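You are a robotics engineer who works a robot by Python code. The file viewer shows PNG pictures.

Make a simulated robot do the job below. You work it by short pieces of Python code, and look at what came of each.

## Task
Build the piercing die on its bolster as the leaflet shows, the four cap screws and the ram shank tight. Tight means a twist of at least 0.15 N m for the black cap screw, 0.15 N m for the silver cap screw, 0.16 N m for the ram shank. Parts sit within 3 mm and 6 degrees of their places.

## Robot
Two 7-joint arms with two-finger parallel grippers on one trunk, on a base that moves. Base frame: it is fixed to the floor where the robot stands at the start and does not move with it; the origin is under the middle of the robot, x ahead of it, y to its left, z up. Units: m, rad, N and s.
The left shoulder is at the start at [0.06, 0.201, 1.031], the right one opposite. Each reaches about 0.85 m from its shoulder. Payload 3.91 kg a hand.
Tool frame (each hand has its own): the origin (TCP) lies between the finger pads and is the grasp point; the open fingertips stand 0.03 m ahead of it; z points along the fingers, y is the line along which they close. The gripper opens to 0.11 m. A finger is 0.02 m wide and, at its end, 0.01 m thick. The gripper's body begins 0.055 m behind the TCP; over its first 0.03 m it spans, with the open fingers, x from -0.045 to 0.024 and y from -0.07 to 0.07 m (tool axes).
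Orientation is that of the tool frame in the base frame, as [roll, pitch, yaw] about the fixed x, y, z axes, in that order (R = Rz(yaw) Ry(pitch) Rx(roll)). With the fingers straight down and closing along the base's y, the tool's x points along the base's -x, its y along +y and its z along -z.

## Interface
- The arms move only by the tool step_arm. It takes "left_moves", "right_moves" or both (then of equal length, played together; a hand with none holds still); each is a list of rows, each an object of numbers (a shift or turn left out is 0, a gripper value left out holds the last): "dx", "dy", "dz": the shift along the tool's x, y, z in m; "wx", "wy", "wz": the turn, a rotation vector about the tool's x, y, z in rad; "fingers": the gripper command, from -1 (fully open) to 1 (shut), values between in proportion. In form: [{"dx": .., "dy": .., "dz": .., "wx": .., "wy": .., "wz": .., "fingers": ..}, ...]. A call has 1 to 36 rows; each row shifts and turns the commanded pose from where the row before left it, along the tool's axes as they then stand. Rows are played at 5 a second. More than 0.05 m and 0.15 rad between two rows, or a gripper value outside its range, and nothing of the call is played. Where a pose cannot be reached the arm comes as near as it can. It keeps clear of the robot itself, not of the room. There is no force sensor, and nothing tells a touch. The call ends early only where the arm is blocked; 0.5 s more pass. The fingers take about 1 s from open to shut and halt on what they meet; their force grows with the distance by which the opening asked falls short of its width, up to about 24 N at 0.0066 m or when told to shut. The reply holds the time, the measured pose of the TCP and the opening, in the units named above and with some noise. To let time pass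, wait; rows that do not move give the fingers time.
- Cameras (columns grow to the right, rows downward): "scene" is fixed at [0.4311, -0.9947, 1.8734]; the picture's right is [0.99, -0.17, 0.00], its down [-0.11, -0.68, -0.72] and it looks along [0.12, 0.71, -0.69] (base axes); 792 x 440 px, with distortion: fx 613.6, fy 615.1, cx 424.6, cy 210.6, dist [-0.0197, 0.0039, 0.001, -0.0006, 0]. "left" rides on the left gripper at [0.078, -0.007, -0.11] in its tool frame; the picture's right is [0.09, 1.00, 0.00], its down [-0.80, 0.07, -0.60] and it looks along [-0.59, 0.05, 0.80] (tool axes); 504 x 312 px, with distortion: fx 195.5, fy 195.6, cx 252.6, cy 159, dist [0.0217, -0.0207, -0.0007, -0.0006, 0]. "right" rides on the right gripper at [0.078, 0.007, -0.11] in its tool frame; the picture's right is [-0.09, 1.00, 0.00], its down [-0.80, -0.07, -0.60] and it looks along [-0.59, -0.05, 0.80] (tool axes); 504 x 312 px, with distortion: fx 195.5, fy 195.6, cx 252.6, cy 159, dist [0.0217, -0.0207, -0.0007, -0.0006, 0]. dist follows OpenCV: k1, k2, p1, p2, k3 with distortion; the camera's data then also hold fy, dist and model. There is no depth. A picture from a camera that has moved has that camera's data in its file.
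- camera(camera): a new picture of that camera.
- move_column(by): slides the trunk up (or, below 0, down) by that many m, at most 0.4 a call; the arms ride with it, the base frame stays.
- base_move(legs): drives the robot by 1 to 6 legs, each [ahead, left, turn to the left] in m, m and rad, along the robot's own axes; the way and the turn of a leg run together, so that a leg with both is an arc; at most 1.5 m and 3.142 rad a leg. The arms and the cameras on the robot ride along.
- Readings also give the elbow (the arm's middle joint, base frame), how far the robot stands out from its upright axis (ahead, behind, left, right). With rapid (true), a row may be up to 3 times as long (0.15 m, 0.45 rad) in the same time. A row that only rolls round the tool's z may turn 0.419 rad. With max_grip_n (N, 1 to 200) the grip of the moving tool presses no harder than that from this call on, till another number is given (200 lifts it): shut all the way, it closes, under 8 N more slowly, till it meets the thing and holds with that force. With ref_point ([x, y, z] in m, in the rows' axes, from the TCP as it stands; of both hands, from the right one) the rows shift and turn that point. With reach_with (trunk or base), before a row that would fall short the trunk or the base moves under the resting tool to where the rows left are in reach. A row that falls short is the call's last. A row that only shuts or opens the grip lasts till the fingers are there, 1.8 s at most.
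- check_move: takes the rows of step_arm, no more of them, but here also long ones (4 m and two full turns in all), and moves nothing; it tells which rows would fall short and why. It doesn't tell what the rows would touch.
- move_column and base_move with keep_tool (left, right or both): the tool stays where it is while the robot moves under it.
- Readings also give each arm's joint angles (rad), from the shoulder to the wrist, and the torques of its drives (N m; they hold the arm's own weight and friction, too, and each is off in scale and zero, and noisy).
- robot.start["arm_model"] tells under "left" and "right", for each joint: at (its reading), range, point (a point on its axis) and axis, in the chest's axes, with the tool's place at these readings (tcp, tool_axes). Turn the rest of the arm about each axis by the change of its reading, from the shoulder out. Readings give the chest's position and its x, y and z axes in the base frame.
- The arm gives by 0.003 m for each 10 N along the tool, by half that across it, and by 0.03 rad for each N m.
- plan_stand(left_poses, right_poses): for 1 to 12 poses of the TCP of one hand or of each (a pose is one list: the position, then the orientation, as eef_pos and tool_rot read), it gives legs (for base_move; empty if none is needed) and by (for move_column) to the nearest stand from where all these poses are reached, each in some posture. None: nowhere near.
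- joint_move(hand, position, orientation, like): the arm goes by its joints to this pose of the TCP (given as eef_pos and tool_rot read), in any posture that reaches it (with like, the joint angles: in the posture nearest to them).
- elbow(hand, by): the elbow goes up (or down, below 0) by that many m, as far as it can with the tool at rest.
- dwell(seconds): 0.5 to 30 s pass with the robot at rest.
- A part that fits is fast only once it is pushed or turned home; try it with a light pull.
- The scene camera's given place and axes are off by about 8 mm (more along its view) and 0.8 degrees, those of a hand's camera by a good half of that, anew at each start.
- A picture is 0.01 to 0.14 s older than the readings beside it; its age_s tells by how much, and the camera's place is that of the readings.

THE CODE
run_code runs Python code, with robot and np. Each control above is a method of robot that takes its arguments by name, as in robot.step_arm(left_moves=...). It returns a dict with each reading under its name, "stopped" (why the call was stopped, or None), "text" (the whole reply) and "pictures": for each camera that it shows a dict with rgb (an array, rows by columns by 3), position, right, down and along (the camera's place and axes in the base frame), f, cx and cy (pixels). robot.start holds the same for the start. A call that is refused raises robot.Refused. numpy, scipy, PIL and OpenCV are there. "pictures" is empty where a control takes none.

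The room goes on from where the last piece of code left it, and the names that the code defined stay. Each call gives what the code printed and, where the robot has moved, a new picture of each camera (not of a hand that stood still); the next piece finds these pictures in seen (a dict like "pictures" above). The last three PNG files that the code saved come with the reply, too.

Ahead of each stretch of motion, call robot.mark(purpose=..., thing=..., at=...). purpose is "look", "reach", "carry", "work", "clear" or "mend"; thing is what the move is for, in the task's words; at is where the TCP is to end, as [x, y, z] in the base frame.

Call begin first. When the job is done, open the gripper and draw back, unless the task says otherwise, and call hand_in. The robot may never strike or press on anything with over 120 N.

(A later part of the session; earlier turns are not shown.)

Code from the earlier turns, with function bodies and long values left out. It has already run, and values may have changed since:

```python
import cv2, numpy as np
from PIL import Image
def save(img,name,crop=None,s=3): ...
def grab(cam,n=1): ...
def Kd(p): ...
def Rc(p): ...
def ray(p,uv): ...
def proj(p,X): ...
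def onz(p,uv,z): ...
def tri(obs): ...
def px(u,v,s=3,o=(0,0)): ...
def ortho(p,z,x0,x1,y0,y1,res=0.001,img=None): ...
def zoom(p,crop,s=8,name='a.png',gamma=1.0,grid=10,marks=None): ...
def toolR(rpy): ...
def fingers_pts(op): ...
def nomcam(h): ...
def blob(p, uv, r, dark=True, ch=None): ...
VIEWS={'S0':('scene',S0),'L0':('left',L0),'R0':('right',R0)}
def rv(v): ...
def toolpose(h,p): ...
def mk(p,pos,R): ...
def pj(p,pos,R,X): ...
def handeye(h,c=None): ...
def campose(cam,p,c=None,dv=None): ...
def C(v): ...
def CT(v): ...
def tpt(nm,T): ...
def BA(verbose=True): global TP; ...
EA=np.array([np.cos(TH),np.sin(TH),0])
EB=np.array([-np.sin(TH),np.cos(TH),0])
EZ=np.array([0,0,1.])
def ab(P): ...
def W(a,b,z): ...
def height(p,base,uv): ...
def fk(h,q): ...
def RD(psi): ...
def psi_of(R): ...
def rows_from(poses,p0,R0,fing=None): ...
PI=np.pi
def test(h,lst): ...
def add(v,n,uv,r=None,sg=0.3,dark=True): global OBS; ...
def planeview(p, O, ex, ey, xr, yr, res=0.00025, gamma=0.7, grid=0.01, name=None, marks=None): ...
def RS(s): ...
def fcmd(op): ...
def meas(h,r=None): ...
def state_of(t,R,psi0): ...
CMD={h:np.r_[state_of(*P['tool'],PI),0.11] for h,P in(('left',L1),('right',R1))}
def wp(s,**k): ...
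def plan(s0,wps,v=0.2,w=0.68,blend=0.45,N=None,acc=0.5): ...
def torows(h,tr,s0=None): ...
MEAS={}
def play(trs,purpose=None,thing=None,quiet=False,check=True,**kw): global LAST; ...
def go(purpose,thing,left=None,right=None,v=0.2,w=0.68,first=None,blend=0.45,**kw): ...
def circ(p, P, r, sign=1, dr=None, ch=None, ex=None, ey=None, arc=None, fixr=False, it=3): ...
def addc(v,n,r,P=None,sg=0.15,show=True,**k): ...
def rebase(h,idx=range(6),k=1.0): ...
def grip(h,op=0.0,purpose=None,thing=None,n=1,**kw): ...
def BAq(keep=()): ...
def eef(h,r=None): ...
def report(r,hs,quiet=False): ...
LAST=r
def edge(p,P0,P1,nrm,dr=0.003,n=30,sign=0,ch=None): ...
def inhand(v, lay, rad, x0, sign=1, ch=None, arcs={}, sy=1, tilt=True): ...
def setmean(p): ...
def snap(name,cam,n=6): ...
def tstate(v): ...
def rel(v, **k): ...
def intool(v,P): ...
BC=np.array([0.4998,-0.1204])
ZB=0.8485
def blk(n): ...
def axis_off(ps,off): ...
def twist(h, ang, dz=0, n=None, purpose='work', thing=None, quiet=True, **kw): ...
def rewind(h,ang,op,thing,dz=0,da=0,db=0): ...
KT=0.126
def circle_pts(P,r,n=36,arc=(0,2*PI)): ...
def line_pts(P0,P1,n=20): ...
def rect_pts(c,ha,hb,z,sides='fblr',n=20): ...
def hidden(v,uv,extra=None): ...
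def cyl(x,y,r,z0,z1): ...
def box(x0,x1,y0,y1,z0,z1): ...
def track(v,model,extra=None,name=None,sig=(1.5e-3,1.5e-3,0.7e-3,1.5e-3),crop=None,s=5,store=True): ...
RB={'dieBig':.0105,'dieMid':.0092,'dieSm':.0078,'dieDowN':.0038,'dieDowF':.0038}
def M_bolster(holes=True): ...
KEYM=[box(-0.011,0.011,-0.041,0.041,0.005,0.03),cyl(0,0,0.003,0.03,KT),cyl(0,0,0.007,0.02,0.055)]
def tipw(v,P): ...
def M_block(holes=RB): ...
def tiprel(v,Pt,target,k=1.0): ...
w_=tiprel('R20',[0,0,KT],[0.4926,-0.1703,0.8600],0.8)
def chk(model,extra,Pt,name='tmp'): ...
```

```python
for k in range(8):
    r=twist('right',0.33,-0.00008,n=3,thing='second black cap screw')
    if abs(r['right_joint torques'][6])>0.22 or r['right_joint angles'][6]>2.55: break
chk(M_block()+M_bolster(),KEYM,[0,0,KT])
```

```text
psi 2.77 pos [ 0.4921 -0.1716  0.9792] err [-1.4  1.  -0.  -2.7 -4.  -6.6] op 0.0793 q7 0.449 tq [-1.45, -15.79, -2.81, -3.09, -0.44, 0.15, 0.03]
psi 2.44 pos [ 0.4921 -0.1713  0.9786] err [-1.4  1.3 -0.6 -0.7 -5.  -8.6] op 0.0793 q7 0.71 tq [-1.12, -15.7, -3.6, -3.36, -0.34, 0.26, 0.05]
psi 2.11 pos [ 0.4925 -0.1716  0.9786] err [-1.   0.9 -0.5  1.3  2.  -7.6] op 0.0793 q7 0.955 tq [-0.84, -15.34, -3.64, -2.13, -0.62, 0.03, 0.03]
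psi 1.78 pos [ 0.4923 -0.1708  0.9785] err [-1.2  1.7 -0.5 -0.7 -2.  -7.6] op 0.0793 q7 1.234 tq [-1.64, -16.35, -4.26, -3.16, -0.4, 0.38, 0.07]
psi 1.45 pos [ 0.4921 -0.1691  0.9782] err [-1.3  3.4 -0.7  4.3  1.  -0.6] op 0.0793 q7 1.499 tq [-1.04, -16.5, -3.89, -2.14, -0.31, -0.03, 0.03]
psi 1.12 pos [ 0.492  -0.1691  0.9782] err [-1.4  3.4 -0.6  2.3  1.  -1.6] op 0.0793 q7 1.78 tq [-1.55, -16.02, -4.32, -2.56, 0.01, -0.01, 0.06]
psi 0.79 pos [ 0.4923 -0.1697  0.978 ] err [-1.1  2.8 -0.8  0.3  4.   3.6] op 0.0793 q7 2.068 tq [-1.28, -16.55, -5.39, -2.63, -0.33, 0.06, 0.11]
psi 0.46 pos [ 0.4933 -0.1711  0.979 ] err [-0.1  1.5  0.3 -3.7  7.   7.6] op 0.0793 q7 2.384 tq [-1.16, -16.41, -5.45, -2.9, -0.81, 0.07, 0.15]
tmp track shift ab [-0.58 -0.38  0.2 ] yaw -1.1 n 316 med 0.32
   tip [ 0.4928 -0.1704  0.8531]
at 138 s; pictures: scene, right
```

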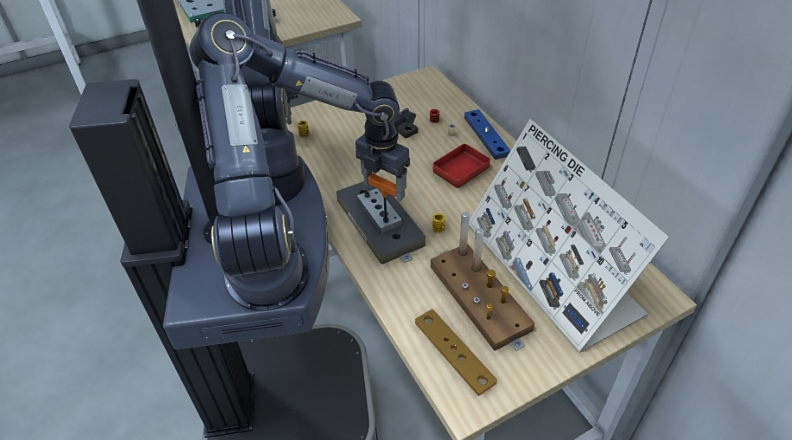

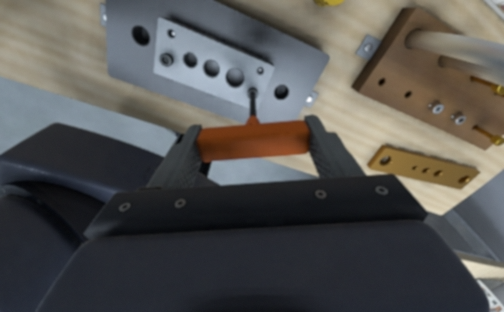

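```python
print(LAST['text'].split('right joints allow')[1][:60])
for k in range(2):
    r=twist('right',0.27,-0.00005,n=2,thing='second black cap screw')
    if abs(r['right_joint torques'][6])>0.3: break
print(LAST['text'].split('right joints allow')[1][:60])
```

```text
a turn about the tool's z of: [0.0, -6.283]
trunk travel le
psi 0.19 pos [ 0.4923 -0.1712  0.9771] err [-1.1  1.3 -1.5  2.3  6.   2.6] op 0.0793 q7 2.653 tq [-1.43, -16.48, -5.47, -1.96, -0.63, 0.17, 0.09]
psi -0.08 pos [ 0.4919 -0.1709  0.9773] err [-1.5  1.7 -1.3 -1.7  9.   2.4] op 0.0793 q7 2.93 tq [-1.17, -16.81, -5.52, -1.83, -0.71, 0.25, 0.0]
 a turn about the tool's z of: [0.0, -6.283]
trunk travel le
at 139 s; pictures: scene, right
```

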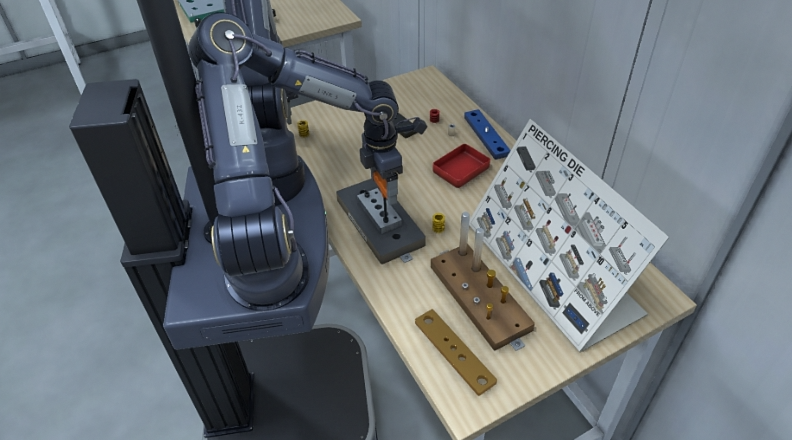

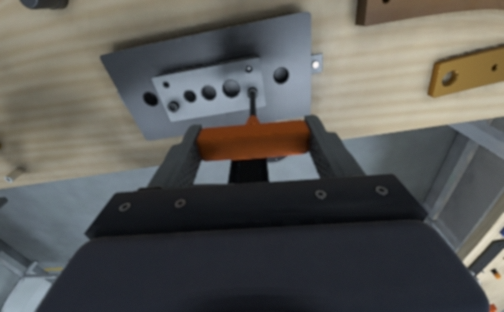

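```python
def key_rewind(h,ang,lift,thing):
    s=wp(CMD[h],dz=lift); n=int(np.ceil(ang/0.41))
    tr=[wp(CMD[h],dz=lift*.4),wp(CMD[h],dz=lift*.8),s,s]+[wp(s,dpsi=ang*(i+1)/n) for i in range(n)]
    return play({h:np.array(tr)},'work',thing)
r=key_rewind('right',2*PI+0.06,0.008,'second black cap screw')
q=chk(M_block()+M_bolster(),KEYM,[0,0,KT])
planeview(C('tmp'),blk('dieScrF')+EZ*0.009,-EB,-EA,(-0.015,0.015),(-0.015,0.015),0.00005,gamma=.8,marks=[(0,0,0.0065)],name='a.png')
```

```text
right at [ 0.4918 -0.1707  0.9886  6.2605] err [-1.7  1.8  2.  -2.7  8.   2.6] cam-eef [ 0.9  0.3 -0.2  1.2 -0.3  0.3] op 0.0793 
    q [-0.54, 0.74, 0.38, 1.92, -0.63, 0.91, -2.12] tq [-2.99, -16.73, 1.95, -3.63, -0.21, -0.14, 0.07]
tmp track shift ab [-0.11 -0.38 -0.48] yaw -2.4 n 313 med 0.27
   tip [ 0.4927 -0.1708  0.862 ]
at 144 s; pictures: scene, right, a.png
```

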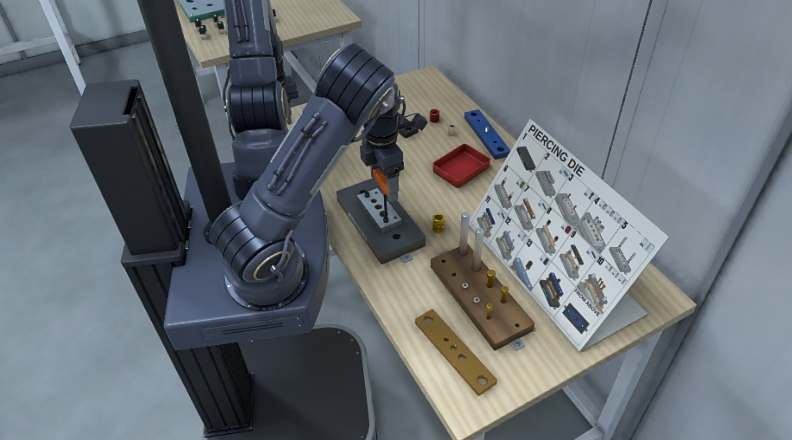

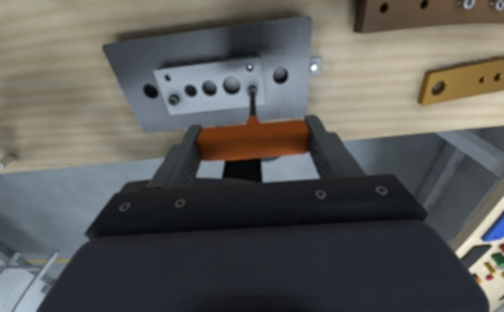

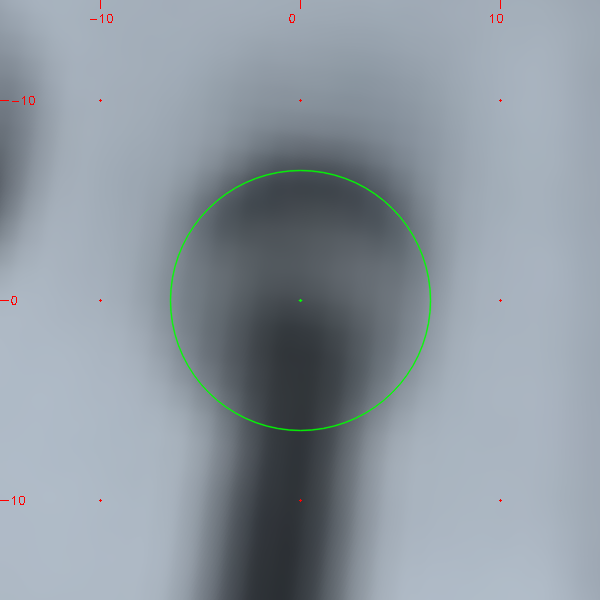

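```python
r=go('work','second black cap screw',right=[dict(db=0.0003,dz=-0.0105)],v=0.02)
chk(M_block()+M_bolster(),KEYM,[0,0,KT])
for k in range(10):
    r=twist('right',0.4,-0.00008,n=3,thing='second black cap screw')
    if abs(r['right_joint torques'][6])>0.22 or r['right_joint angles'][6]>2.55: break
chk(M_block()+M_bolster(),KEYM,[0,0,KT])
```

```text
right at [ 0.4926 -0.1707  0.9772  6.2685] err [-0.8  1.5  1.1  5.3  3.   1.4] cam-eef [ 0.4  0.4  0.6 -1.7  1.5  0.5] op 0.0793 
    q [-0.54, 0.77, 0.37, 1.92, -0.64, 0.89, -2.12] tq [-1.99, -16.84, 1.03, -2.81, -0.48, 0.14, 0.03]
tmp track shift ab [-0.57 -0.14  0.05] yaw -1.8 n 314 med 0.28
   tip [ 0.4924 -0.1707  0.8515]
psi 5.86 pos [ 0.4917 -0.1703  0.9768] err [-1.7  2.   0.8  0.3  3.   7.6] op 0.0793 q7 -1.772 tq [-2.39, -16.13, 0.48, -1.9, -0.14, 0.58, 0.09]
psi 5.46 pos [ 0.4919 -0.1706  0.9767] err [-1.5  1.7  0.8  0.3 -3.   8.6] op 0.0793 q7 -1.438 tq [-2.23, -14.93, -0.16, -2.6, -0.28, 0.4, 0.1]
psi 5.06 pos [ 0.4919 -0.1701  0.9767] err [-1.6  2.1  0.9 -2.7  0.   6.6] op 0.0793 q7 -1.114 tq [-2.27, -15.61, -0.13, -2.01, -0.12, 0.65, 0.04]
psi 4.66 pos [ 0.4918 -0.1707  0.9766] err [-1.7  1.5  0.8 -4.7 -4.   7.6] op 0.0794 q7 -0.784 tq [-2.08, -14.82, -0.49, -1.76, -0.26, 0.88, 0.1]
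psi 4.26 pos [ 0.4916 -0.1704  0.9765] err [-1.9  1.8  0.8 -1.7 -2.   5.6] op 0.0793 q7 -0.456 tq [-2.15, -14.35, -0.21, -2.54, 0.13, 0.57, 0.05]
psi 3.86 pos [ 0.4923 -0.1707  0.9764] err [-1.2  1.5  0.8  0.3 -8.   1.4] op 0.0793 q7 -0.161 tq [-2.5, -14.91, -0.47, -2.07, 0.09, 0.53, 0.09]
psi 3.47 pos [ 0.491  -0.1702  0.9767] err [-2.5  2.   1.2  3.3 -4.   0.4] op 0.0793 q7 0.159 tq [-2.45, -15.76, -0.45, -3.39, 0.19, 0.43, 0.03]
psi 3.06 pos [ 0.4907 -0.1703  0.9767] err [-2.7  1.9  1.3 -5.7 -5.  -1.6] op 0.0793 q7 0.471 tq [-1.9, -16.41, -0.86, -3.05, -0.02, 0.71, 0.1]
psi 2.66 pos [ 0.4922 -0.1697  0.9769] err [-1.3  2.5  1.5  0.1 -4.   0.4] op 0.0793 q7 0.764 tq [-2.22, -15.93, -1.71, -3.73, -0.02, 0.1, 0.11]
psi 2.27 pos [ 0.4922 -0.1702  0.9769] err [-1.3  2.   1.6  3.1  0.  -6.6] op 0.0793 q7 1.063 tq [-2.17, -16.28, -2.33, -2.95, -0.15, 0.39, 0.09]
tmp track shift ab [-0.82  0.57 -0.9 ] yaw -3.6 n 227 med 0.30
   tip [ 0.4921 -0.1691  0.8504]
at 155 s; pictures: scene, right
```

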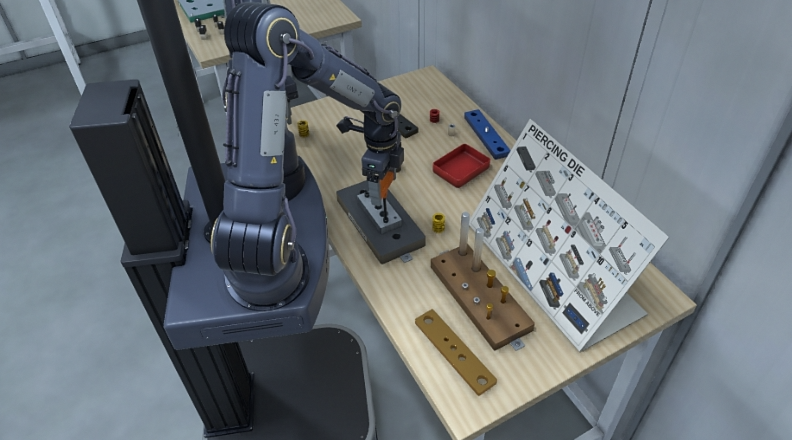

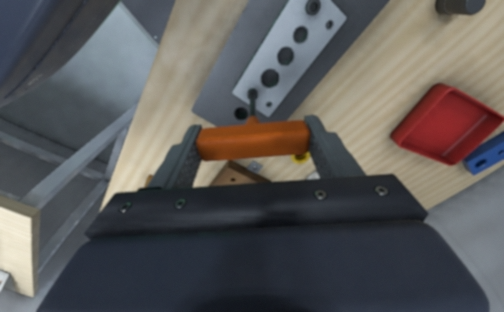

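```python
R22=snap('R22','right',12); track('R22',M_block()+M_bolster(),KEYM)
for v in('R13','R16','R15','R14','R12'):
    track(v,M_block()+M_bolster(),[cyl(0,0,0.007,0.02,0.058)])
ims=[]
for v in('R16','R14','R13','R21','R22'):
    c=C(v); d=ab(c['position']-blk('dieScrN')); print(v,d)
    im=planeview(c,blk('dieScrN'),-EB,-EA,(-0.015,0.015),(-0.015,0.015),0.00009,gamma=1,grid=0.005)
    im=np.clip((im.astype(float)-im.min())*255/(im.max()-im.min()),0,255).astype(np.uint8); ims.append(im)
Image.fromarray(np.hstack(ims)).save('a.png')
S7=snap('S7','scene',16); zoom(S7,(350,180,410,240),16,'b.png',0.8,marks=[proj(C('S7'),blk(n)+EZ*z) for z in(0,0.008) for n in('dieScrN','dieScrF')])
```

```text
R22 track shift ab [-0.87  0.56 -0.7 ] yaw -3.8 n 226 med 0.31
R13 track shift ab [ 0.25 -0.27 -0.65] yaw -0.3 n 247 med 0.28
R16 track shift ab [-0.31 -0.09  0.2 ] yaw -2.2 n 211 med 0.26
R15 track shift ab [-0.35  0.23 -0.46] yaw -4.9 n 193 med 0.27
R14 track shift ab [-0.45  0.34  0.07] yaw -1.4 n 229 med 0.29
R12 track shift ab [-0.44 -0.09  0.16] yaw 0.1 n 9 med 0.44
R16 [ 0.0591 -0.0535  0.1424]
R14 [ 0.0603 -0.0549  0.1482]
R13 [ 0.0596 -0.0533  0.1785]
R21 [ 0.0628 -0.0603  0.2486]
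R22 [-0.0462 -0.0378  0.2388]
at 155 s; pictures: a.png, b.png
```

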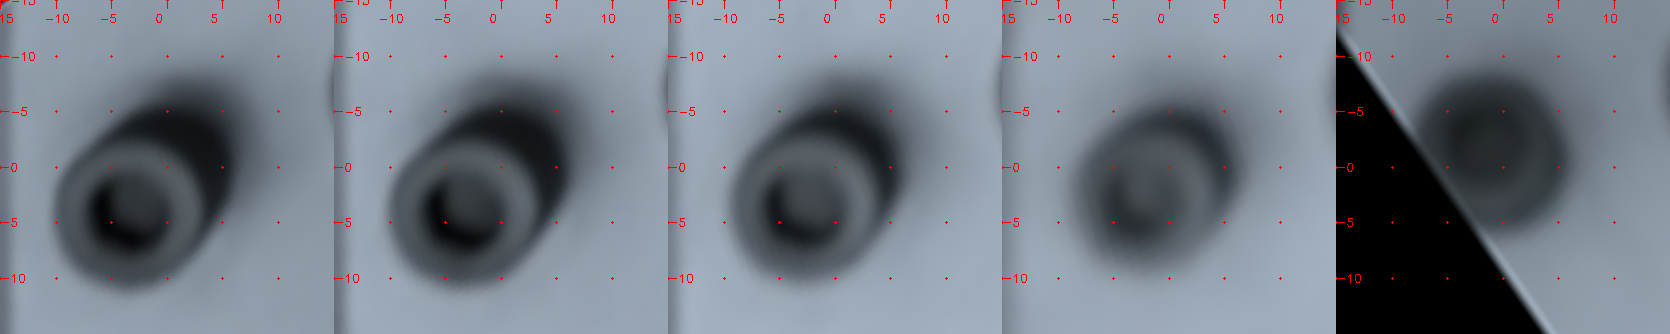

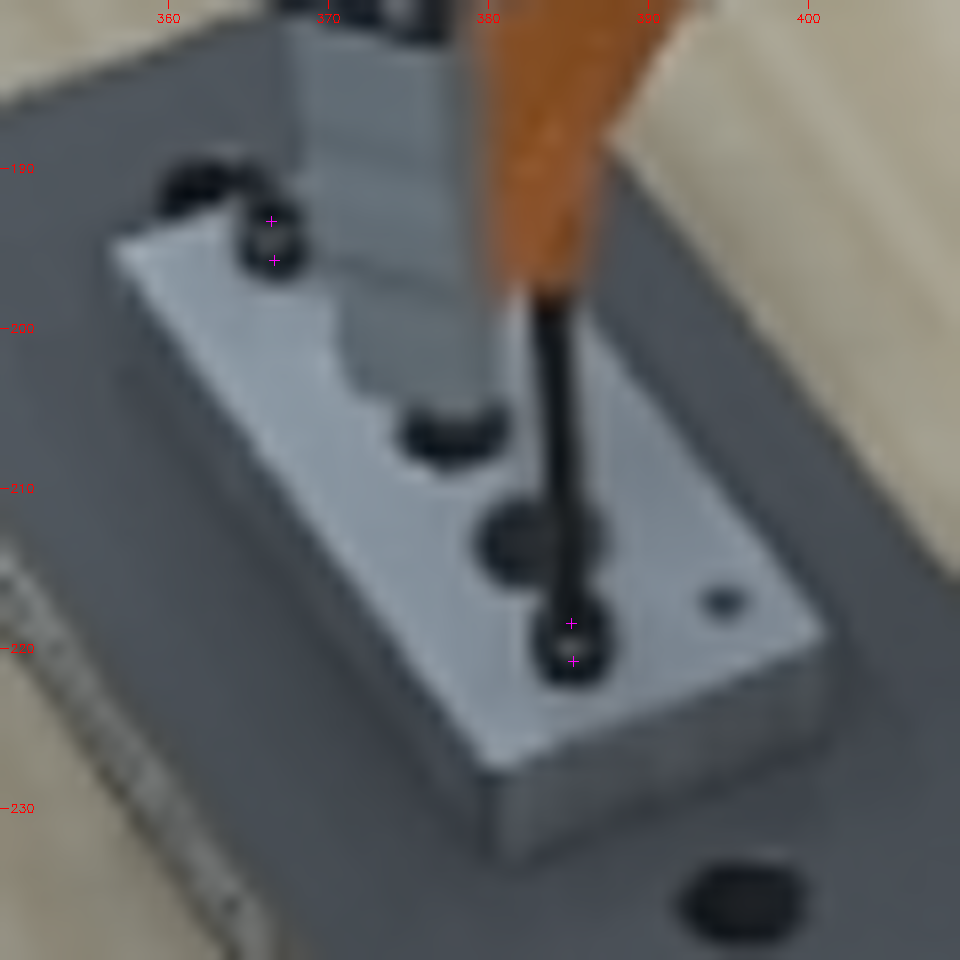

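```python
ims=[]
for v in('R14','R15','R16'):
    im=planeview(C(v),blk('dieScrF')+EZ*0.0084,-EB,-EA,(-0.015,0.015),(-0.015,0.015),0.00007,gamma=.8,grid=0.005,marks=[(0,0.0003,0.0064)])
    im=np.clip((im.astype(float)-im.min())*255/(np.percentile(im,99)-im.min()),0,255).astype(np.uint8); ims.append(im)
Image.fromarray(np.hstack(ims)).save('a.png')
for k in range(6):
    r=twist('right',0.38,-0.00008,n=3,thing='second black cap screw')
    if abs(r['right_joint torques'][6])>0.22 or r['right_joint angles'][6]>2.55: break
chk(M_block()+M_bolster(),KEYM,[0,0,KT])
```

```text
psi 1.88 pos [ 0.4924 -0.1701  0.9769] err [-1.   2.1  1.7  1.1  4.  -4.6] op 0.0793 q7 1.36 tq [-1.56, -14.27, -2.87, -2.07, -0.43, 0.43, 0.1]
psi 1.50 pos [ 0.4924 -0.1698  0.9768] err [-1.   2.4  1.7  1.1  3.  -6.6] op 0.0793 q7 1.658 tq [-1.92, -16.45, -3.23, -3.0, -0.21, 0.29, 0.07]
psi 1.12 pos [ 0.4925 -0.1698  0.9766] err [-0.9  2.4  1.6 -3.9  5.  -7.6] op 0.0793 q7 1.951 tq [-1.55, -14.88, -3.48, -2.02, -0.53, 0.39, 0.1]
psi 0.75 pos [ 0.4917 -0.1708  0.9759] err [-1.7  1.4  0.9  5.1  9.  -4.6] op 0.0793 q7 2.25 tq [-1.52, -17.23, -4.16, -2.34, -0.39, 0.28, 0.07]
psi 0.36 pos [ 0.4919 -0.1706  0.9759] err [-1.5  1.7  1.  -1.9  5.  -3.6] op 0.0793 q7 2.573 tq [-1.59, -17.04, -4.14, -2.97, -0.07, 0.64, 0.04]
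tmp track shift ab [-0.13  0.85  0.03] yaw -0.2 n 299 med 0.32
   tip [ 0.4928 -0.1702  0.8507]
at 160 s; pictures: scene, right, a.png
```

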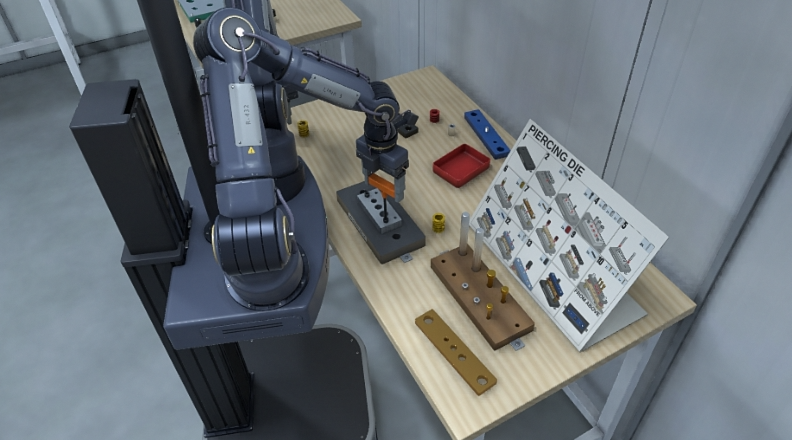

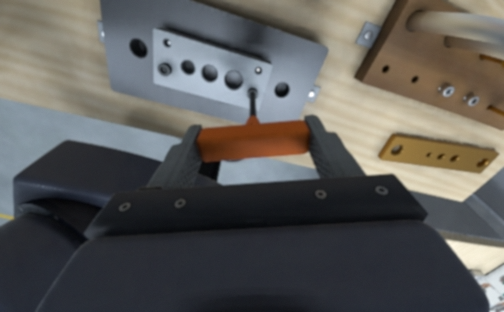

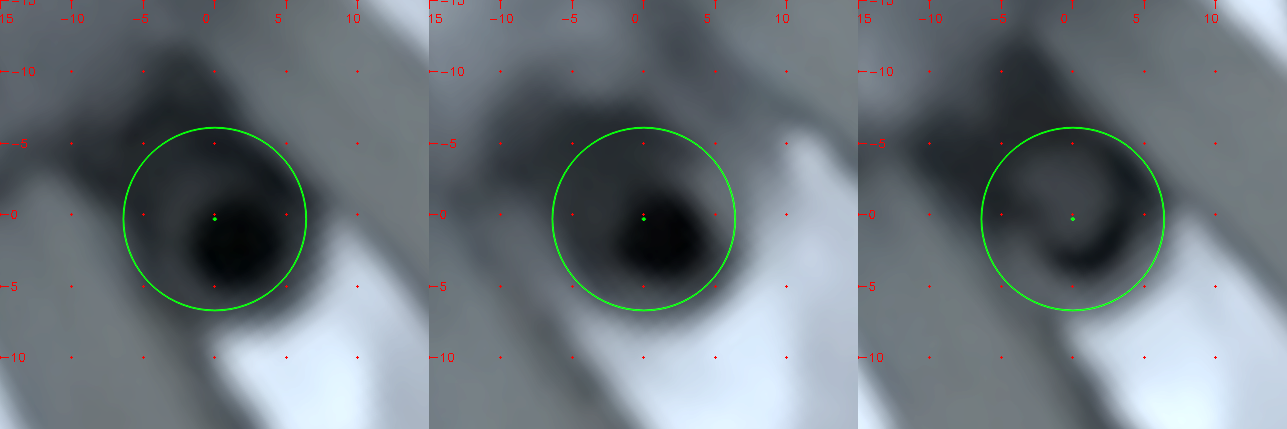

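```python
r=key_rewind('right',2*PI+0.06,0.009,'second black cap screw')
q=chk(M_block()+M_bolster(),KEYM,[0,0,KT],'R23')
planeview(C('R23'),blk('dieScrF')+EZ*0.008,-EB,-EA,(-0.015,0.015),(-0.015,0.015),0.00005,gamma=.8,marks=[(0,0,0.0065)],name='a.png')
e=np.array([0.4925,-0.1703])-q[:2]
r=go('work','second black cap screw',right=[dict(da=0.7*e[0],db=0.7*e[1],dz=-0.003),dict(dz=-0.0075)],v=0.02)
chk(M_block()+M_bolster(),KEYM,[0,0,KT])
for k in range(13):
    r=twist('right',0.5,-0.0001,n=4,thing='second black cap screw')
    if abs(r['right_joint torques'][6])>0.22 or r['right_joint angles'][6]>2.45: break
chk(M_block()+M_bolster(),KEYM,[0,0,KT])
```

```text
right at [ 0.4925 -0.1711  0.984   6.7025] err [-1.   1.1  0.1 -3.9  1.   1.4] cam-eef [ 0.   1.7  1.8 -0.1  4.9  0.4] op 0.0793 
    q [-0.47, 0.78, 0.47, 1.91, -0.7, 0.94, -2.51] tq [-2.84, -17.49, 1.81, -3.72, -0.12, -0.03, 0.04]
R23 track shift ab [-0.45  0.08  0.22] yaw -1.0 n 325 med 0.32
   tip [ 0.4921 -0.1702  0.8591]
right at [ 0.4928 -0.1695  0.9748  6.6995] err [-1.   2.8  1.4 -6.9  5.  -0.6] cam-eef [ 0.3 -0.5  2.5 -0.6  0.8  2.2] op 0.0793 
    q [-0.48, 0.79, 0.45, 1.92, -0.72, 0.91, -2.49] tq [-2.66, -14.34, 1.14, -2.67, -0.1, 0.04, 0.1]
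tmp track shift ab [-0.54 -0.62  0.16] yaw -0.8 n 308 med 0.33
   tip [ 0.4927 -0.1704  0.8502]
psi 6.20 pos [ 0.4935 -0.171   0.9755] err [-0.3  1.3  2.2 -1.9  1.   4.6] op 0.0793 q7 -2.089 tq [-1.93, -17.0, 0.33, -3.06, -0.6, 0.29, 0.11]
psi 5.70 pos [ 0.4932 -0.1704  0.9754] err [-0.6  1.9  2.2 -2.9  1.   0.4] op 0.0793 q7 -1.658 tq [-2.49, -16.5, 0.98, -2.81, -0.04, -0.07, 0.01]
psi 5.20 pos [ 0.4932 -0.1706  0.9753] err [-0.5  1.7  2.2 -6.9  1.   3.6] op 0.0793 q7 -1.239 tq [-2.37, -15.25, 0.29, -2.64, -0.12, 0.39, 0.08]
psi 4.72 pos [ 0.4924 -0.1693  0.9749] err [-1.3  3.   1.9 13.1  3.   1.6] op 0.0793 q7 -0.84 tq [-2.19, -14.59, -0.19, -2.77, 0.43, 0.41, 0.68]
tmp track shift ab [-0.1  -0.45  2.14] yaw -0.8 n 168 med 0.31
   tip [ 0.4923 -0.1705  0.8525]
at 170 s; pictures: scene, right, a.png
```

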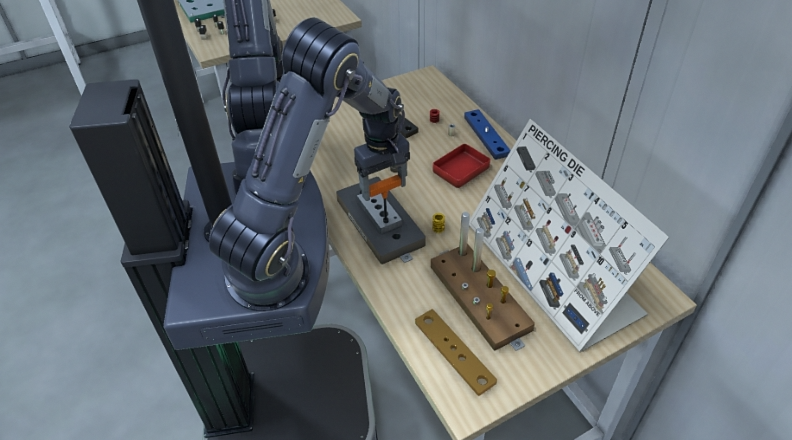

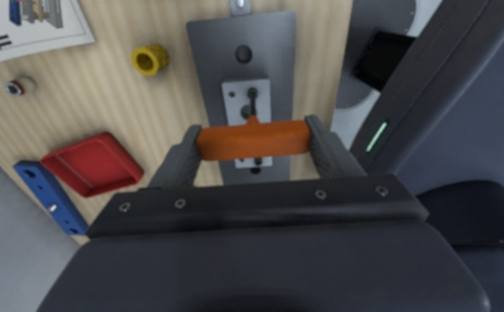

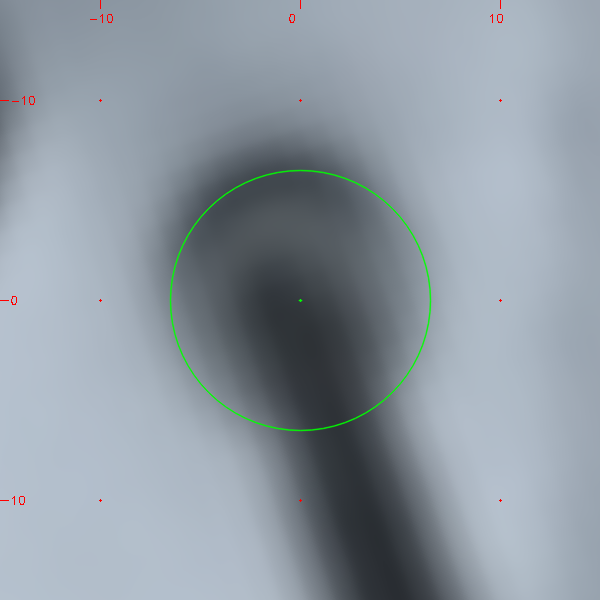

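```python
r=play({'right':np.array([wp(CMD['right'],dpsi=0.05,dz=0.001)]*2)},'clear','second black cap screw',quiet=True)
r=go('carry','T-handle key',right=[dict(dz=0.024,dpsi=0.02),dict(a=0.4937,b=-0.0723,dz=0.002,psi=7.15),dict(z=0.9865)],blend=0.3,w=0.72)
q=chk(M_block()+M_bolster(),KEYM,[0,0,KT],'R24')
planeview(C('R24'),blk('dieScrN')+EZ*0.0084,-EB,-EA,(-0.015,0.015),(-0.015,0.015),0.00005,gamma=.8,marks=[(0,0,0.0065)],name='a.png')
```

```text
right at [ 0.4923 -0.0701  0.9859  7.1515] err [-1.4  2.2 -0.6  1.5  3.  -6.6] cam-eef [-0.1 -1.4  3.  -0.4 -0.8  2.1] op 0.0793 
    q [-0.63, 0.97, 0.57, 1.7, -0.75, 1.05, -2.76] tq [-2.59, -20.9, 2.75, -3.61, -0.13, -0.1, 0.03]
R24 track shift ab [-0.09 -0.2   1.42] yaw -0.3 n 191 med 0.32
   tip [ 0.4928 -0.0717  0.8628]
at 176 s; pictures: scene, right, a.png
```

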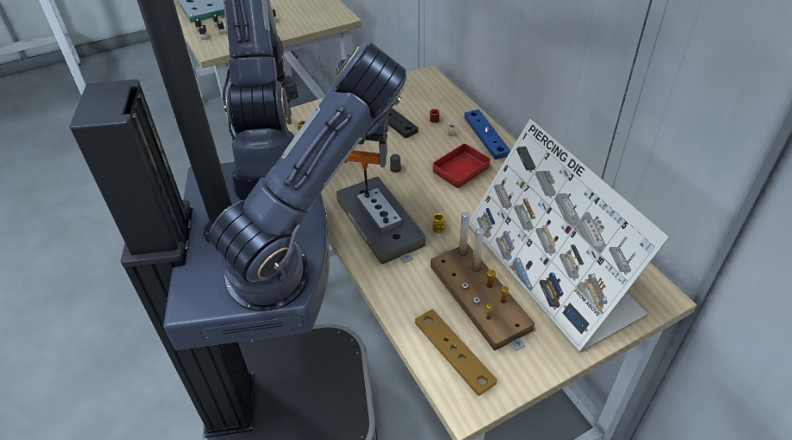

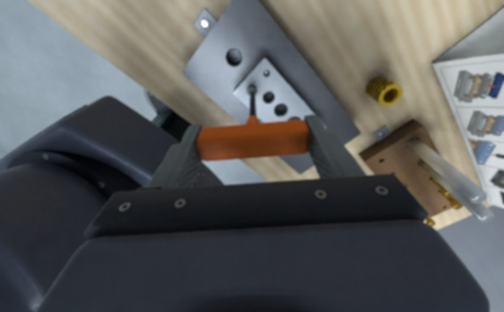

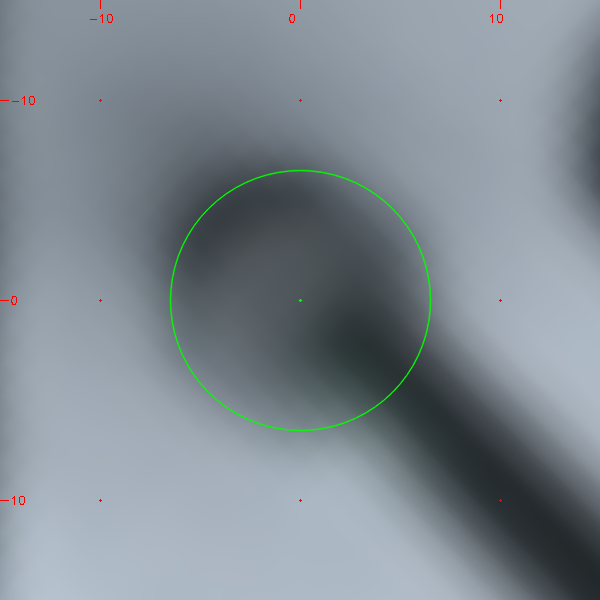

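```python
r=go('work','first black cap screw',right=[dict(da=-0.0002,db=0.0009,dz=-0.002),dict(dz=-0.006)],v=0.015)
chk(M_block()+M_bolster(),KEYM,[0,0,KT])
r=twist('right',1.15,-0.002,n=8,thing='first black cap screw')
chk(M_block()+M_bolster(),KEYM,[0,0,KT])
```

```text
right at [ 0.4911 -0.0713  0.9813  7.1505] err [-2.4  0.1  2.8  0.5 -1.  -0.6] cam-eef [ 0.2  1.2  1.  -0.4  3.3 -4.1] op 0.0793 
    q [-0.64, 0.98, 0.56, 1.71, -0.76, 1.04, -2.75] tq [-2.4, -15.81, 1.48, -3.14, -0.39, -0.28, 0.03]
tmp track shift ab [-0.11 -0.11  2.05] yaw 0.1 n 184 med 0.33
   tip [ 0.4913 -0.0714  0.8579]
psi 6.00 pos [ 0.4906 -0.0694  0.9815] err [-2.9  2.   5.  -1.5  6.   6.6] op 0.0793 q7 -1.77 tq [-1.69, -15.1, 0.03, -2.4, -0.3, 0.04, 0.12]
tmp track shift ab [-0.61 -0.65 -0.08] yaw 0.0 n 325 med 0.27
   tip [ 0.4911 -0.0697  0.8555]
at 179 s; pictures: scene, right
```

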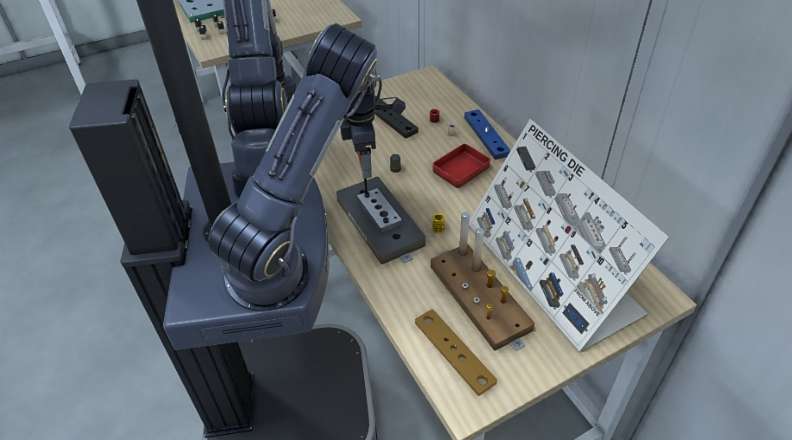

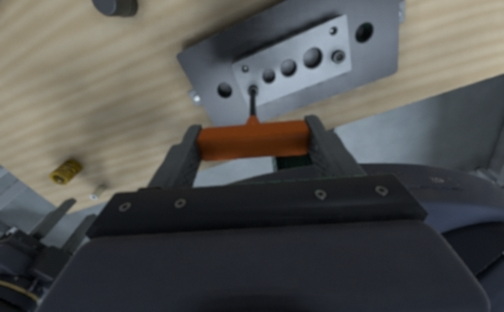

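```python
planeview(C('tmp'),blk('dieScrN')+EZ*0.0075,-EB,-EA,(-0.015,0.015),(-0.015,0.015),0.00005,gamma=.8,marks=[(0,0,0.0065)],name='a.png')
r=go('mend','first black cap screw',right=[dict(dz=0.006),dict(da=0.0008,db=-0.0006)],v=0.02)
q=chk(M_block()+M_bolster(),KEYM,[0,0,KT])
planeview(C('tmp'),blk('dieScrN')+EZ*0.0075,-EB,-EA,(-0.015,0.015),(-0.015,0.015),0.00005,gamma=.8,marks=[(0,0,0.0065)],name='b.png')
```

```text
right at [ 0.4912 -0.0715  0.9833  5.9975] err [-3.1  0.5  0.8 -2.5  4.  -0.6] cam-eef [ 1.6  0.4  1.2 -1.3  1.7  1.8] op 0.0793 
    q [-0.81, 0.9, 0.3, 1.71, -0.52, 0.94, -1.77] tq [-2.15, -20.66, 1.71, -3.93, -0.1, -0.05, 0.03]
tmp track shift ab [-1.02 -1.03  0.41] yaw -0.0 n 323 med 0.33
   tip [ 0.4912 -0.0726  0.8583]
at 180 s; pictures: scene, right, a.png, b.png
```

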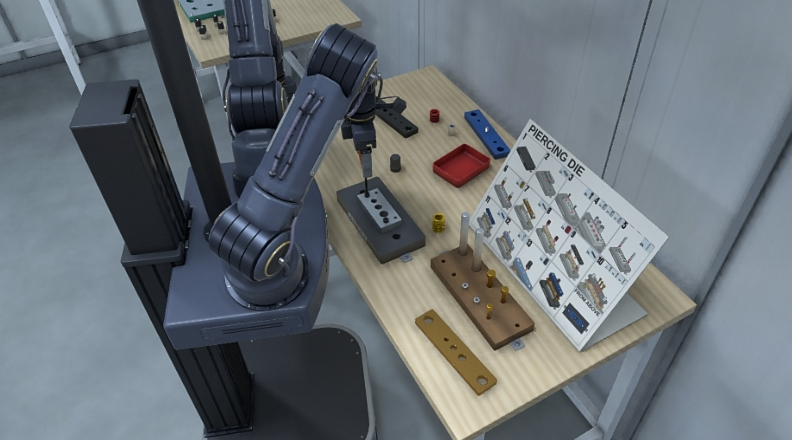

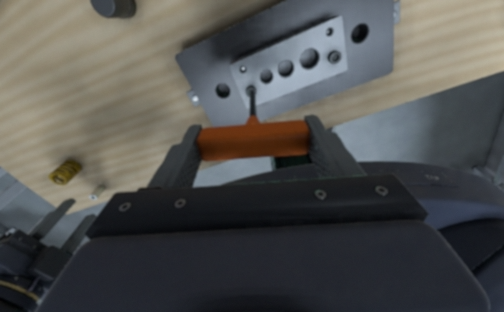

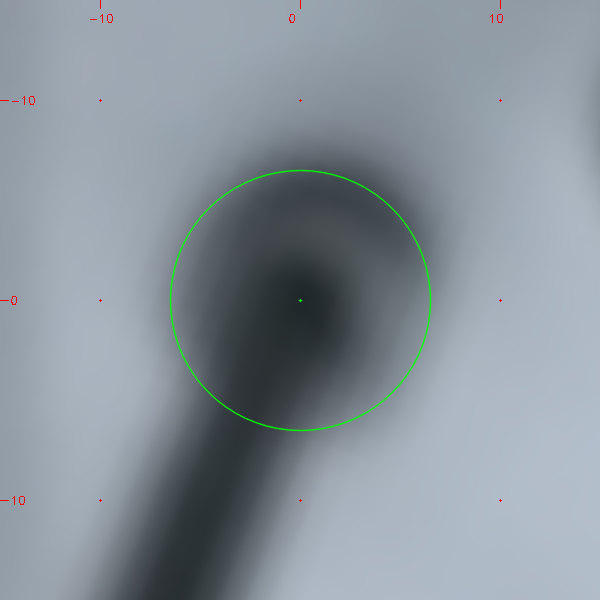

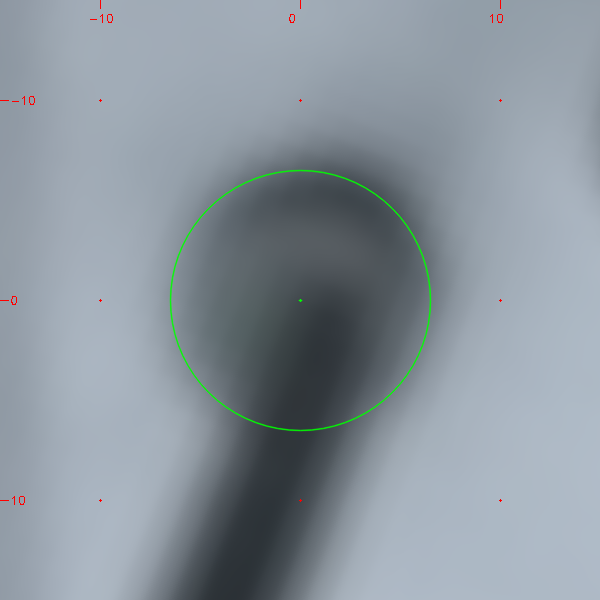

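```python
def centre(h,target,model,extra,Pt,tol=0.0005,it=3,q=None,purpose=None,thing=None,k=0.9):
    for i in range(it):
        if q is None: q=chk(model,extra,Pt,'tmp' if h=='right' else 'Ltmp')
        e=np.array(target[:2])-q[:2]
        if np.linalg.norm(e)<tol: break
        s=wp(CMD[h],da=k*e[0],db=k*e[1]); play({h:np.array([s,s])},purpose,thing,quiet=True); q=None
    if q is None: q=chk(model,extra,Pt,'tmp' if h=='right' else 'Ltmp')
    return q
q=centre('right',[0.4926,-0.0706],M_block()+M_bolster(),KEYM,[0,0,KT],q=q)
r=go('work','first black cap screw',right=[dict(dz=-0.004)],v=0.012)
chk(M_block()+M_bolster(),KEYM,[0,0,KT])
r=twist('right',1.1,-0.001,n=8,thing='first black cap screw')
chk(M_block()+M_bolster(),KEYM,[0,0,KT])
```

```text
tmp track shift ab [-1.06 -0.   -0.38] yaw 0.4 n 323 med 0.32
   tip [ 0.4935 -0.0705  0.8572]
tmp track shift ab [-1.04 -1.35 -0.91] yaw 0.4 n 322 med 0.32
   tip [ 0.4927 -0.0711  0.8575]
right at [ 0.4935 -0.0684  0.9817  5.9975] err [-1.2  1.8  3.2 -2.5  0.   3.6] cam-eef [ 1.7 -0.9  0.5 -1.1  4.9 -0.3] op 0.0793 
    q [-0.81, 0.92, 0.3, 1.7, -0.52, 0.94, -1.77] tq [-1.81, -18.26, 0.84, -2.77, -0.33, -0.05, 0.05]
tmp track shift ab [-1.03 -0.92 -0.48] yaw -0.7 n 319 med 0.32
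   tip [ 0.4933 -0.0696  0.8555]
psi 4.89 pos [ 0.4928 -0.0709  0.9796] err [-1.9 -0.7  2.1 -5.5 -1.   2.6] op 0.0793 q7 -0.866 tq [-2.36, -19.71, 1.21, -4.95, 0.03, -0.16, 0.01]
tmp track shift ab [-1.19 -0.79 -2.95] yaw -3.6 n 193 med 0.29
   tip [ 0.4924 -0.0708  0.8514]
at 185 s; pictures: scene, right
```

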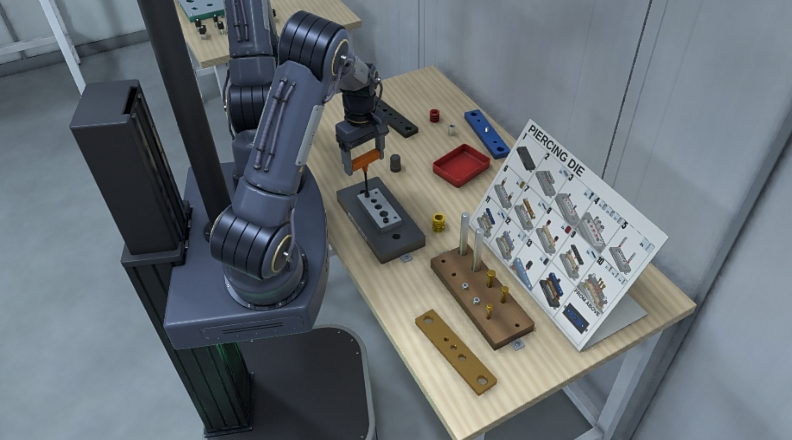

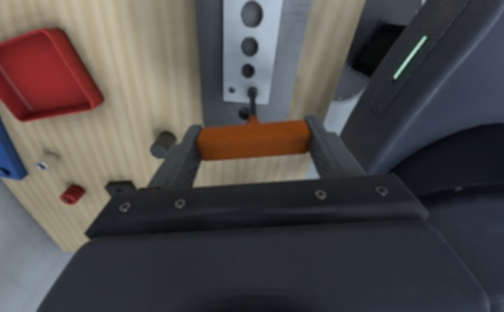

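```python
r=twist('right',1.1,-0.0025,n=8,thing='first black cap screw')
def tighten(h,thing,step=0.42,lim=0.25,qmax=2.5,feed=0.0002):
    sg=1 if h=='right' else -1
    while sg*LAST[h+'_joint angles'][6]<qmax:
        r=twist(h,step,-feed*step,n=int(np.ceil(step/0.145)),thing=thing)
        if abs(r[h+'_joint torques'][6])>lim: return True
    return False
r=twist('right',1.2,0,thing='first black cap screw')
ok=abs(r['right_joint torques'][6])>0.25 or tighten('right','first black cap screw'); print(ok)
chk(M_block()+M_bolster(),KEYM,[0,0,KT])
```

```text
psi 3.80 pos [ 0.4941 -0.0707  0.977 ] err [-0.7 -0.4  2.  -4.5  2.  -0.6] op 0.0793 q7 0.021 tq [-1.81, -19.04, -0.11, -4.31, 0.18, -0.16, 0.03]
psi 2.59 pos [ 0.4933 -0.0692  0.9764] err [-1.5  1.1  1.4 -6.7 -9.   6.6] op 0.0793 q7 0.972 tq [-2.1, -20.69, -1.97, -5.32, 0.18, -0.2, 0.07]
psi 2.18 pos [ 0.4927 -0.0694  0.9763] err [-2.   0.8  1.4 -2.7 -6.  -0.6] op 0.0794 q7 1.295 tq [-1.74, -19.07, -2.0, -4.76, 0.56, -0.13, 0.04]
psi 1.75 pos [ 0.493  -0.0692  0.9763] err [-1.7  1.1  1.5 -7.7 -4.  -1.6] op 0.0793 q7 1.642 tq [-2.06, -20.78, -3.06, -5.24, 0.53, -0.25, 0.05]
psi 1.34 pos [ 0.4935 -0.0697  0.9765] err [-1.3  0.6  1.8  1.3  0.   0.4] op 0.0793 q7 2.0 tq [-1.88, -22.47, -4.36, -4.87, 0.16, -0.42, 0.1]
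psi 0.92 pos [ 0.493  -0.069   0.9766] err [-1.8  1.3  1.9 -0.7 -2.  -7.6] op 0.0793 q7 2.44 tq [-1.75, -21.43, -3.56, -4.63, 0.27, -0.06, 0.1]
psi 0.50 pos [ 0.4931 -0.069   0.9766] err [ -1.7   1.2   2.   -3.7   2.  -10.6] op 0.0793 q7 2.852 tq [-1.96, -20.57, -3.55, -4.48, 0.35, -0.16, 0.13]
False
tmp track shift ab [-0.26 -0.53  0.32] yaw 0.1 n 268 med 0.41
   tip [ 0.4934 -0.0707  0.8517]
at 193 s; pictures: scene, right
```

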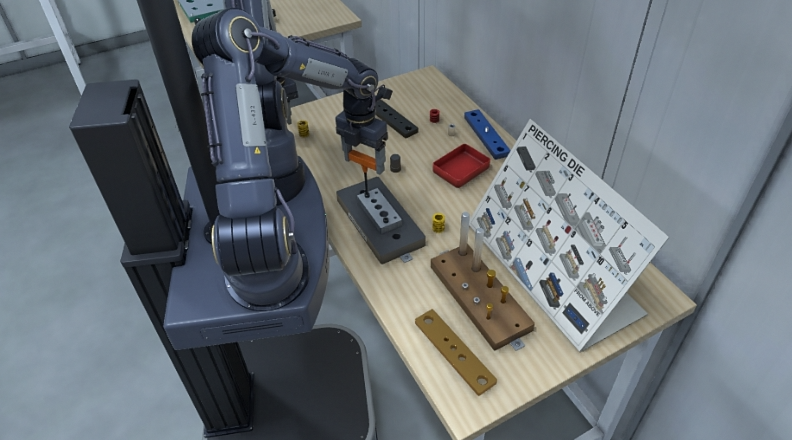

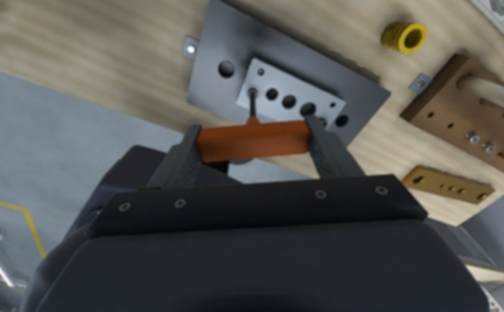

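```python
r=key_rewind('right',2*PI+0.06,0.009,'first black cap screw')
MB=M_block()+M_bolster()
q=centre('right',[0.4926,-0.0707],MB,KEYM,[0,0,KT],tol=0.0007,it=2)
r=go('work','first black cap screw',right=[dict(dz=-0.009)],v=0.02)
q=chk(MB,KEYM,[0,0,KT])
if MEAS['right'][2]<0.9785:
    ok=tighten('right','first black cap screw'); print(ok)
    chk(MB,KEYM,[0,0,KT])
```

```text
right at [ 0.492  -0.0708  0.9849  6.8355] err [-2.7 -0.5  1.3 -7.7  2.  -1.6] cam-eef [ 0.6 -0.3  1.1 -2.5  1.1  0.6] op 0.0793 
    q [-0.53, 1.03, 0.72, 1.7, -0.88, 1.13, -2.36] tq [-2.94, -21.24, 3.42, -3.23, -0.23, -0.14, 0.09]
tmp track shift ab [ 0.42 -0.47  1.33] yaw 0.2 n 260 med 0.37
   tip [ 0.4929 -0.0718  0.8608]
tmp track shift ab [-0.15 -0.42  1.05] yaw 0.3 n 259 med 0.37
   tip [ 0.4927 -0.0703  0.8607]
right at [ 0.4918 -0.0663  0.9811  6.8415] err [-2.7  3.   6.5 -1.7 -3.  -9.6] cam-eef [ 1.  -1.5  0.2 -1.1  0.8 -0.6] op 0.0793 
    q [-0.55, 1.05, 0.71, 1.69, -0.89, 1.13, -2.35] tq [-2.8, -13.71, 1.6, -2.0, -0.04, -0.74, 0.01]
tmp track shift ab [-0.07 -0.53  0.28] yaw 0.3 n 259 med 0.37
   tip [ 0.4924 -0.0692  0.8555]
at 199 s; pictures: scene, right
```

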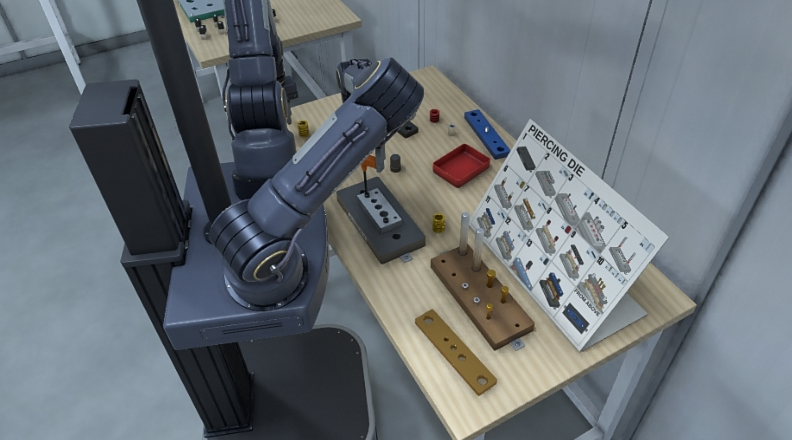

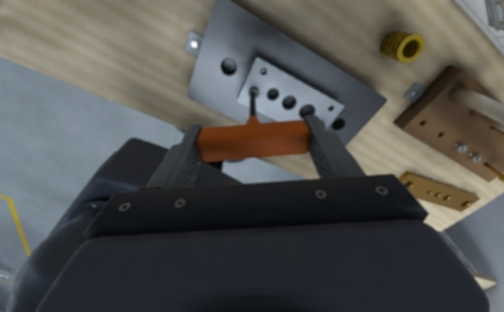

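```python
r=go('work','first black cap screw',right=[dict(dz=0.004,db=-0.0005)],v=0.02)
q=chk(MB,KEYM,[0,0,KT])
r=twist('right',0.6,-0.0005,n=5,thing='first black cap screw')
q=chk(MB,KEYM,[0,0,KT])
```

```text
right at [ 0.4932 -0.068   0.981   6.8405] err [-1.3  1.8  2.4 -2.7 -1.  -0.6] cam-eef [ 1.1 -0.6 -0.5 -0.7  4.2 -1. ] op 0.0793 
    q [-0.54, 1.05, 0.72, 1.7, -0.89, 1.13, -2.36] tq [-3.11, -20.4, 3.24, -3.41, -0.22, 0.02, 0.12]
tmp track shift ab [-0.57 -0.59  1.04] yaw 0.2 n 247 med 0.38
   tip [ 0.4931 -0.0693  0.8558]
psi 6.24 pos [ 0.4919 -0.0699  0.9798] err [-2.5 -0.1  1.7 -2.7  4.  -2.6] op 0.0793 q7 -1.824 tq [-2.94, -20.95, 2.78, -3.74, -0.12, -0.24, 0.02]
tmp track shift ab [-0.89 -0.61  0.28] yaw -0.7 n 332 med 0.26
   tip [ 0.4934 -0.0707  0.854 ]
at 202 s; pictures: scene, right
```

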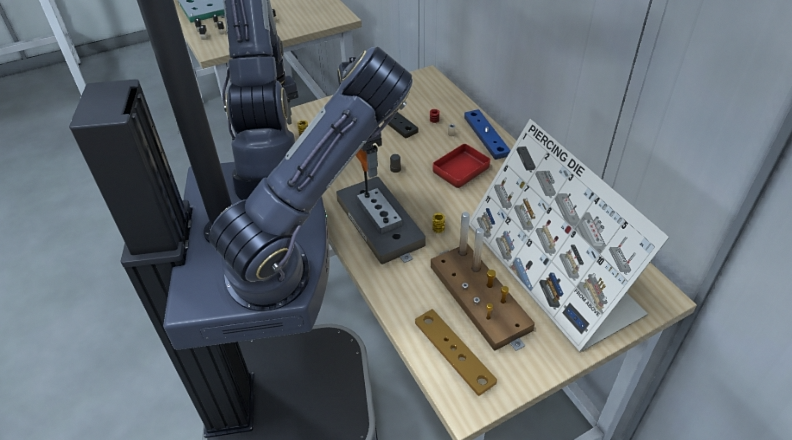

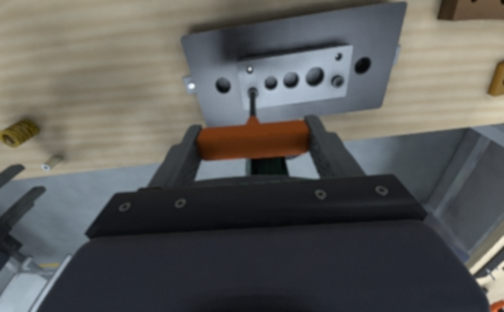

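```python
r=twist('right',0.3,-0.004,n=4,thing='first black cap screw')
q=chk(MB,KEYM,[0,0,KT])
if MEAS['right'][2]<0.978 and abs(r['right_joint torques'][6])<0.25:
    ok=tighten('right','first black cap screw'); print(ok)
    chk(MB,KEYM,[0,0,KT])
```

```text
psi 5.94 pos [ 0.4932 -0.0697  0.9757] err [-1.3  0.1  1.6 -4.7 10.  -9.6] op 0.0793 q7 -1.552 tq [-3.27, -20.45, 3.25, -3.66, 0.06, -0.87, 0.09]
tmp track shift ab [-0.36 -0.18 -0.74] yaw 0.1 n 316 med 0.28
   tip [ 0.4929 -0.0714  0.85  ]
psi 5.53 pos [ 0.4919 -0.0697  0.9761] err [-2.6  0.1  2.1  5.3 11.   0.4] op 0.0793 q7 -1.196 tq [-3.55, -20.59, 3.16, -4.07, 0.46, -0.84, 0.35]
True
tmp track shift ab [-0.9  -0.06 -0.27] yaw 0.5 n 239 med 0.30
   tip [ 0.4922 -0.0708  0.85  ]
at 204 s; pictures: scene, right
```

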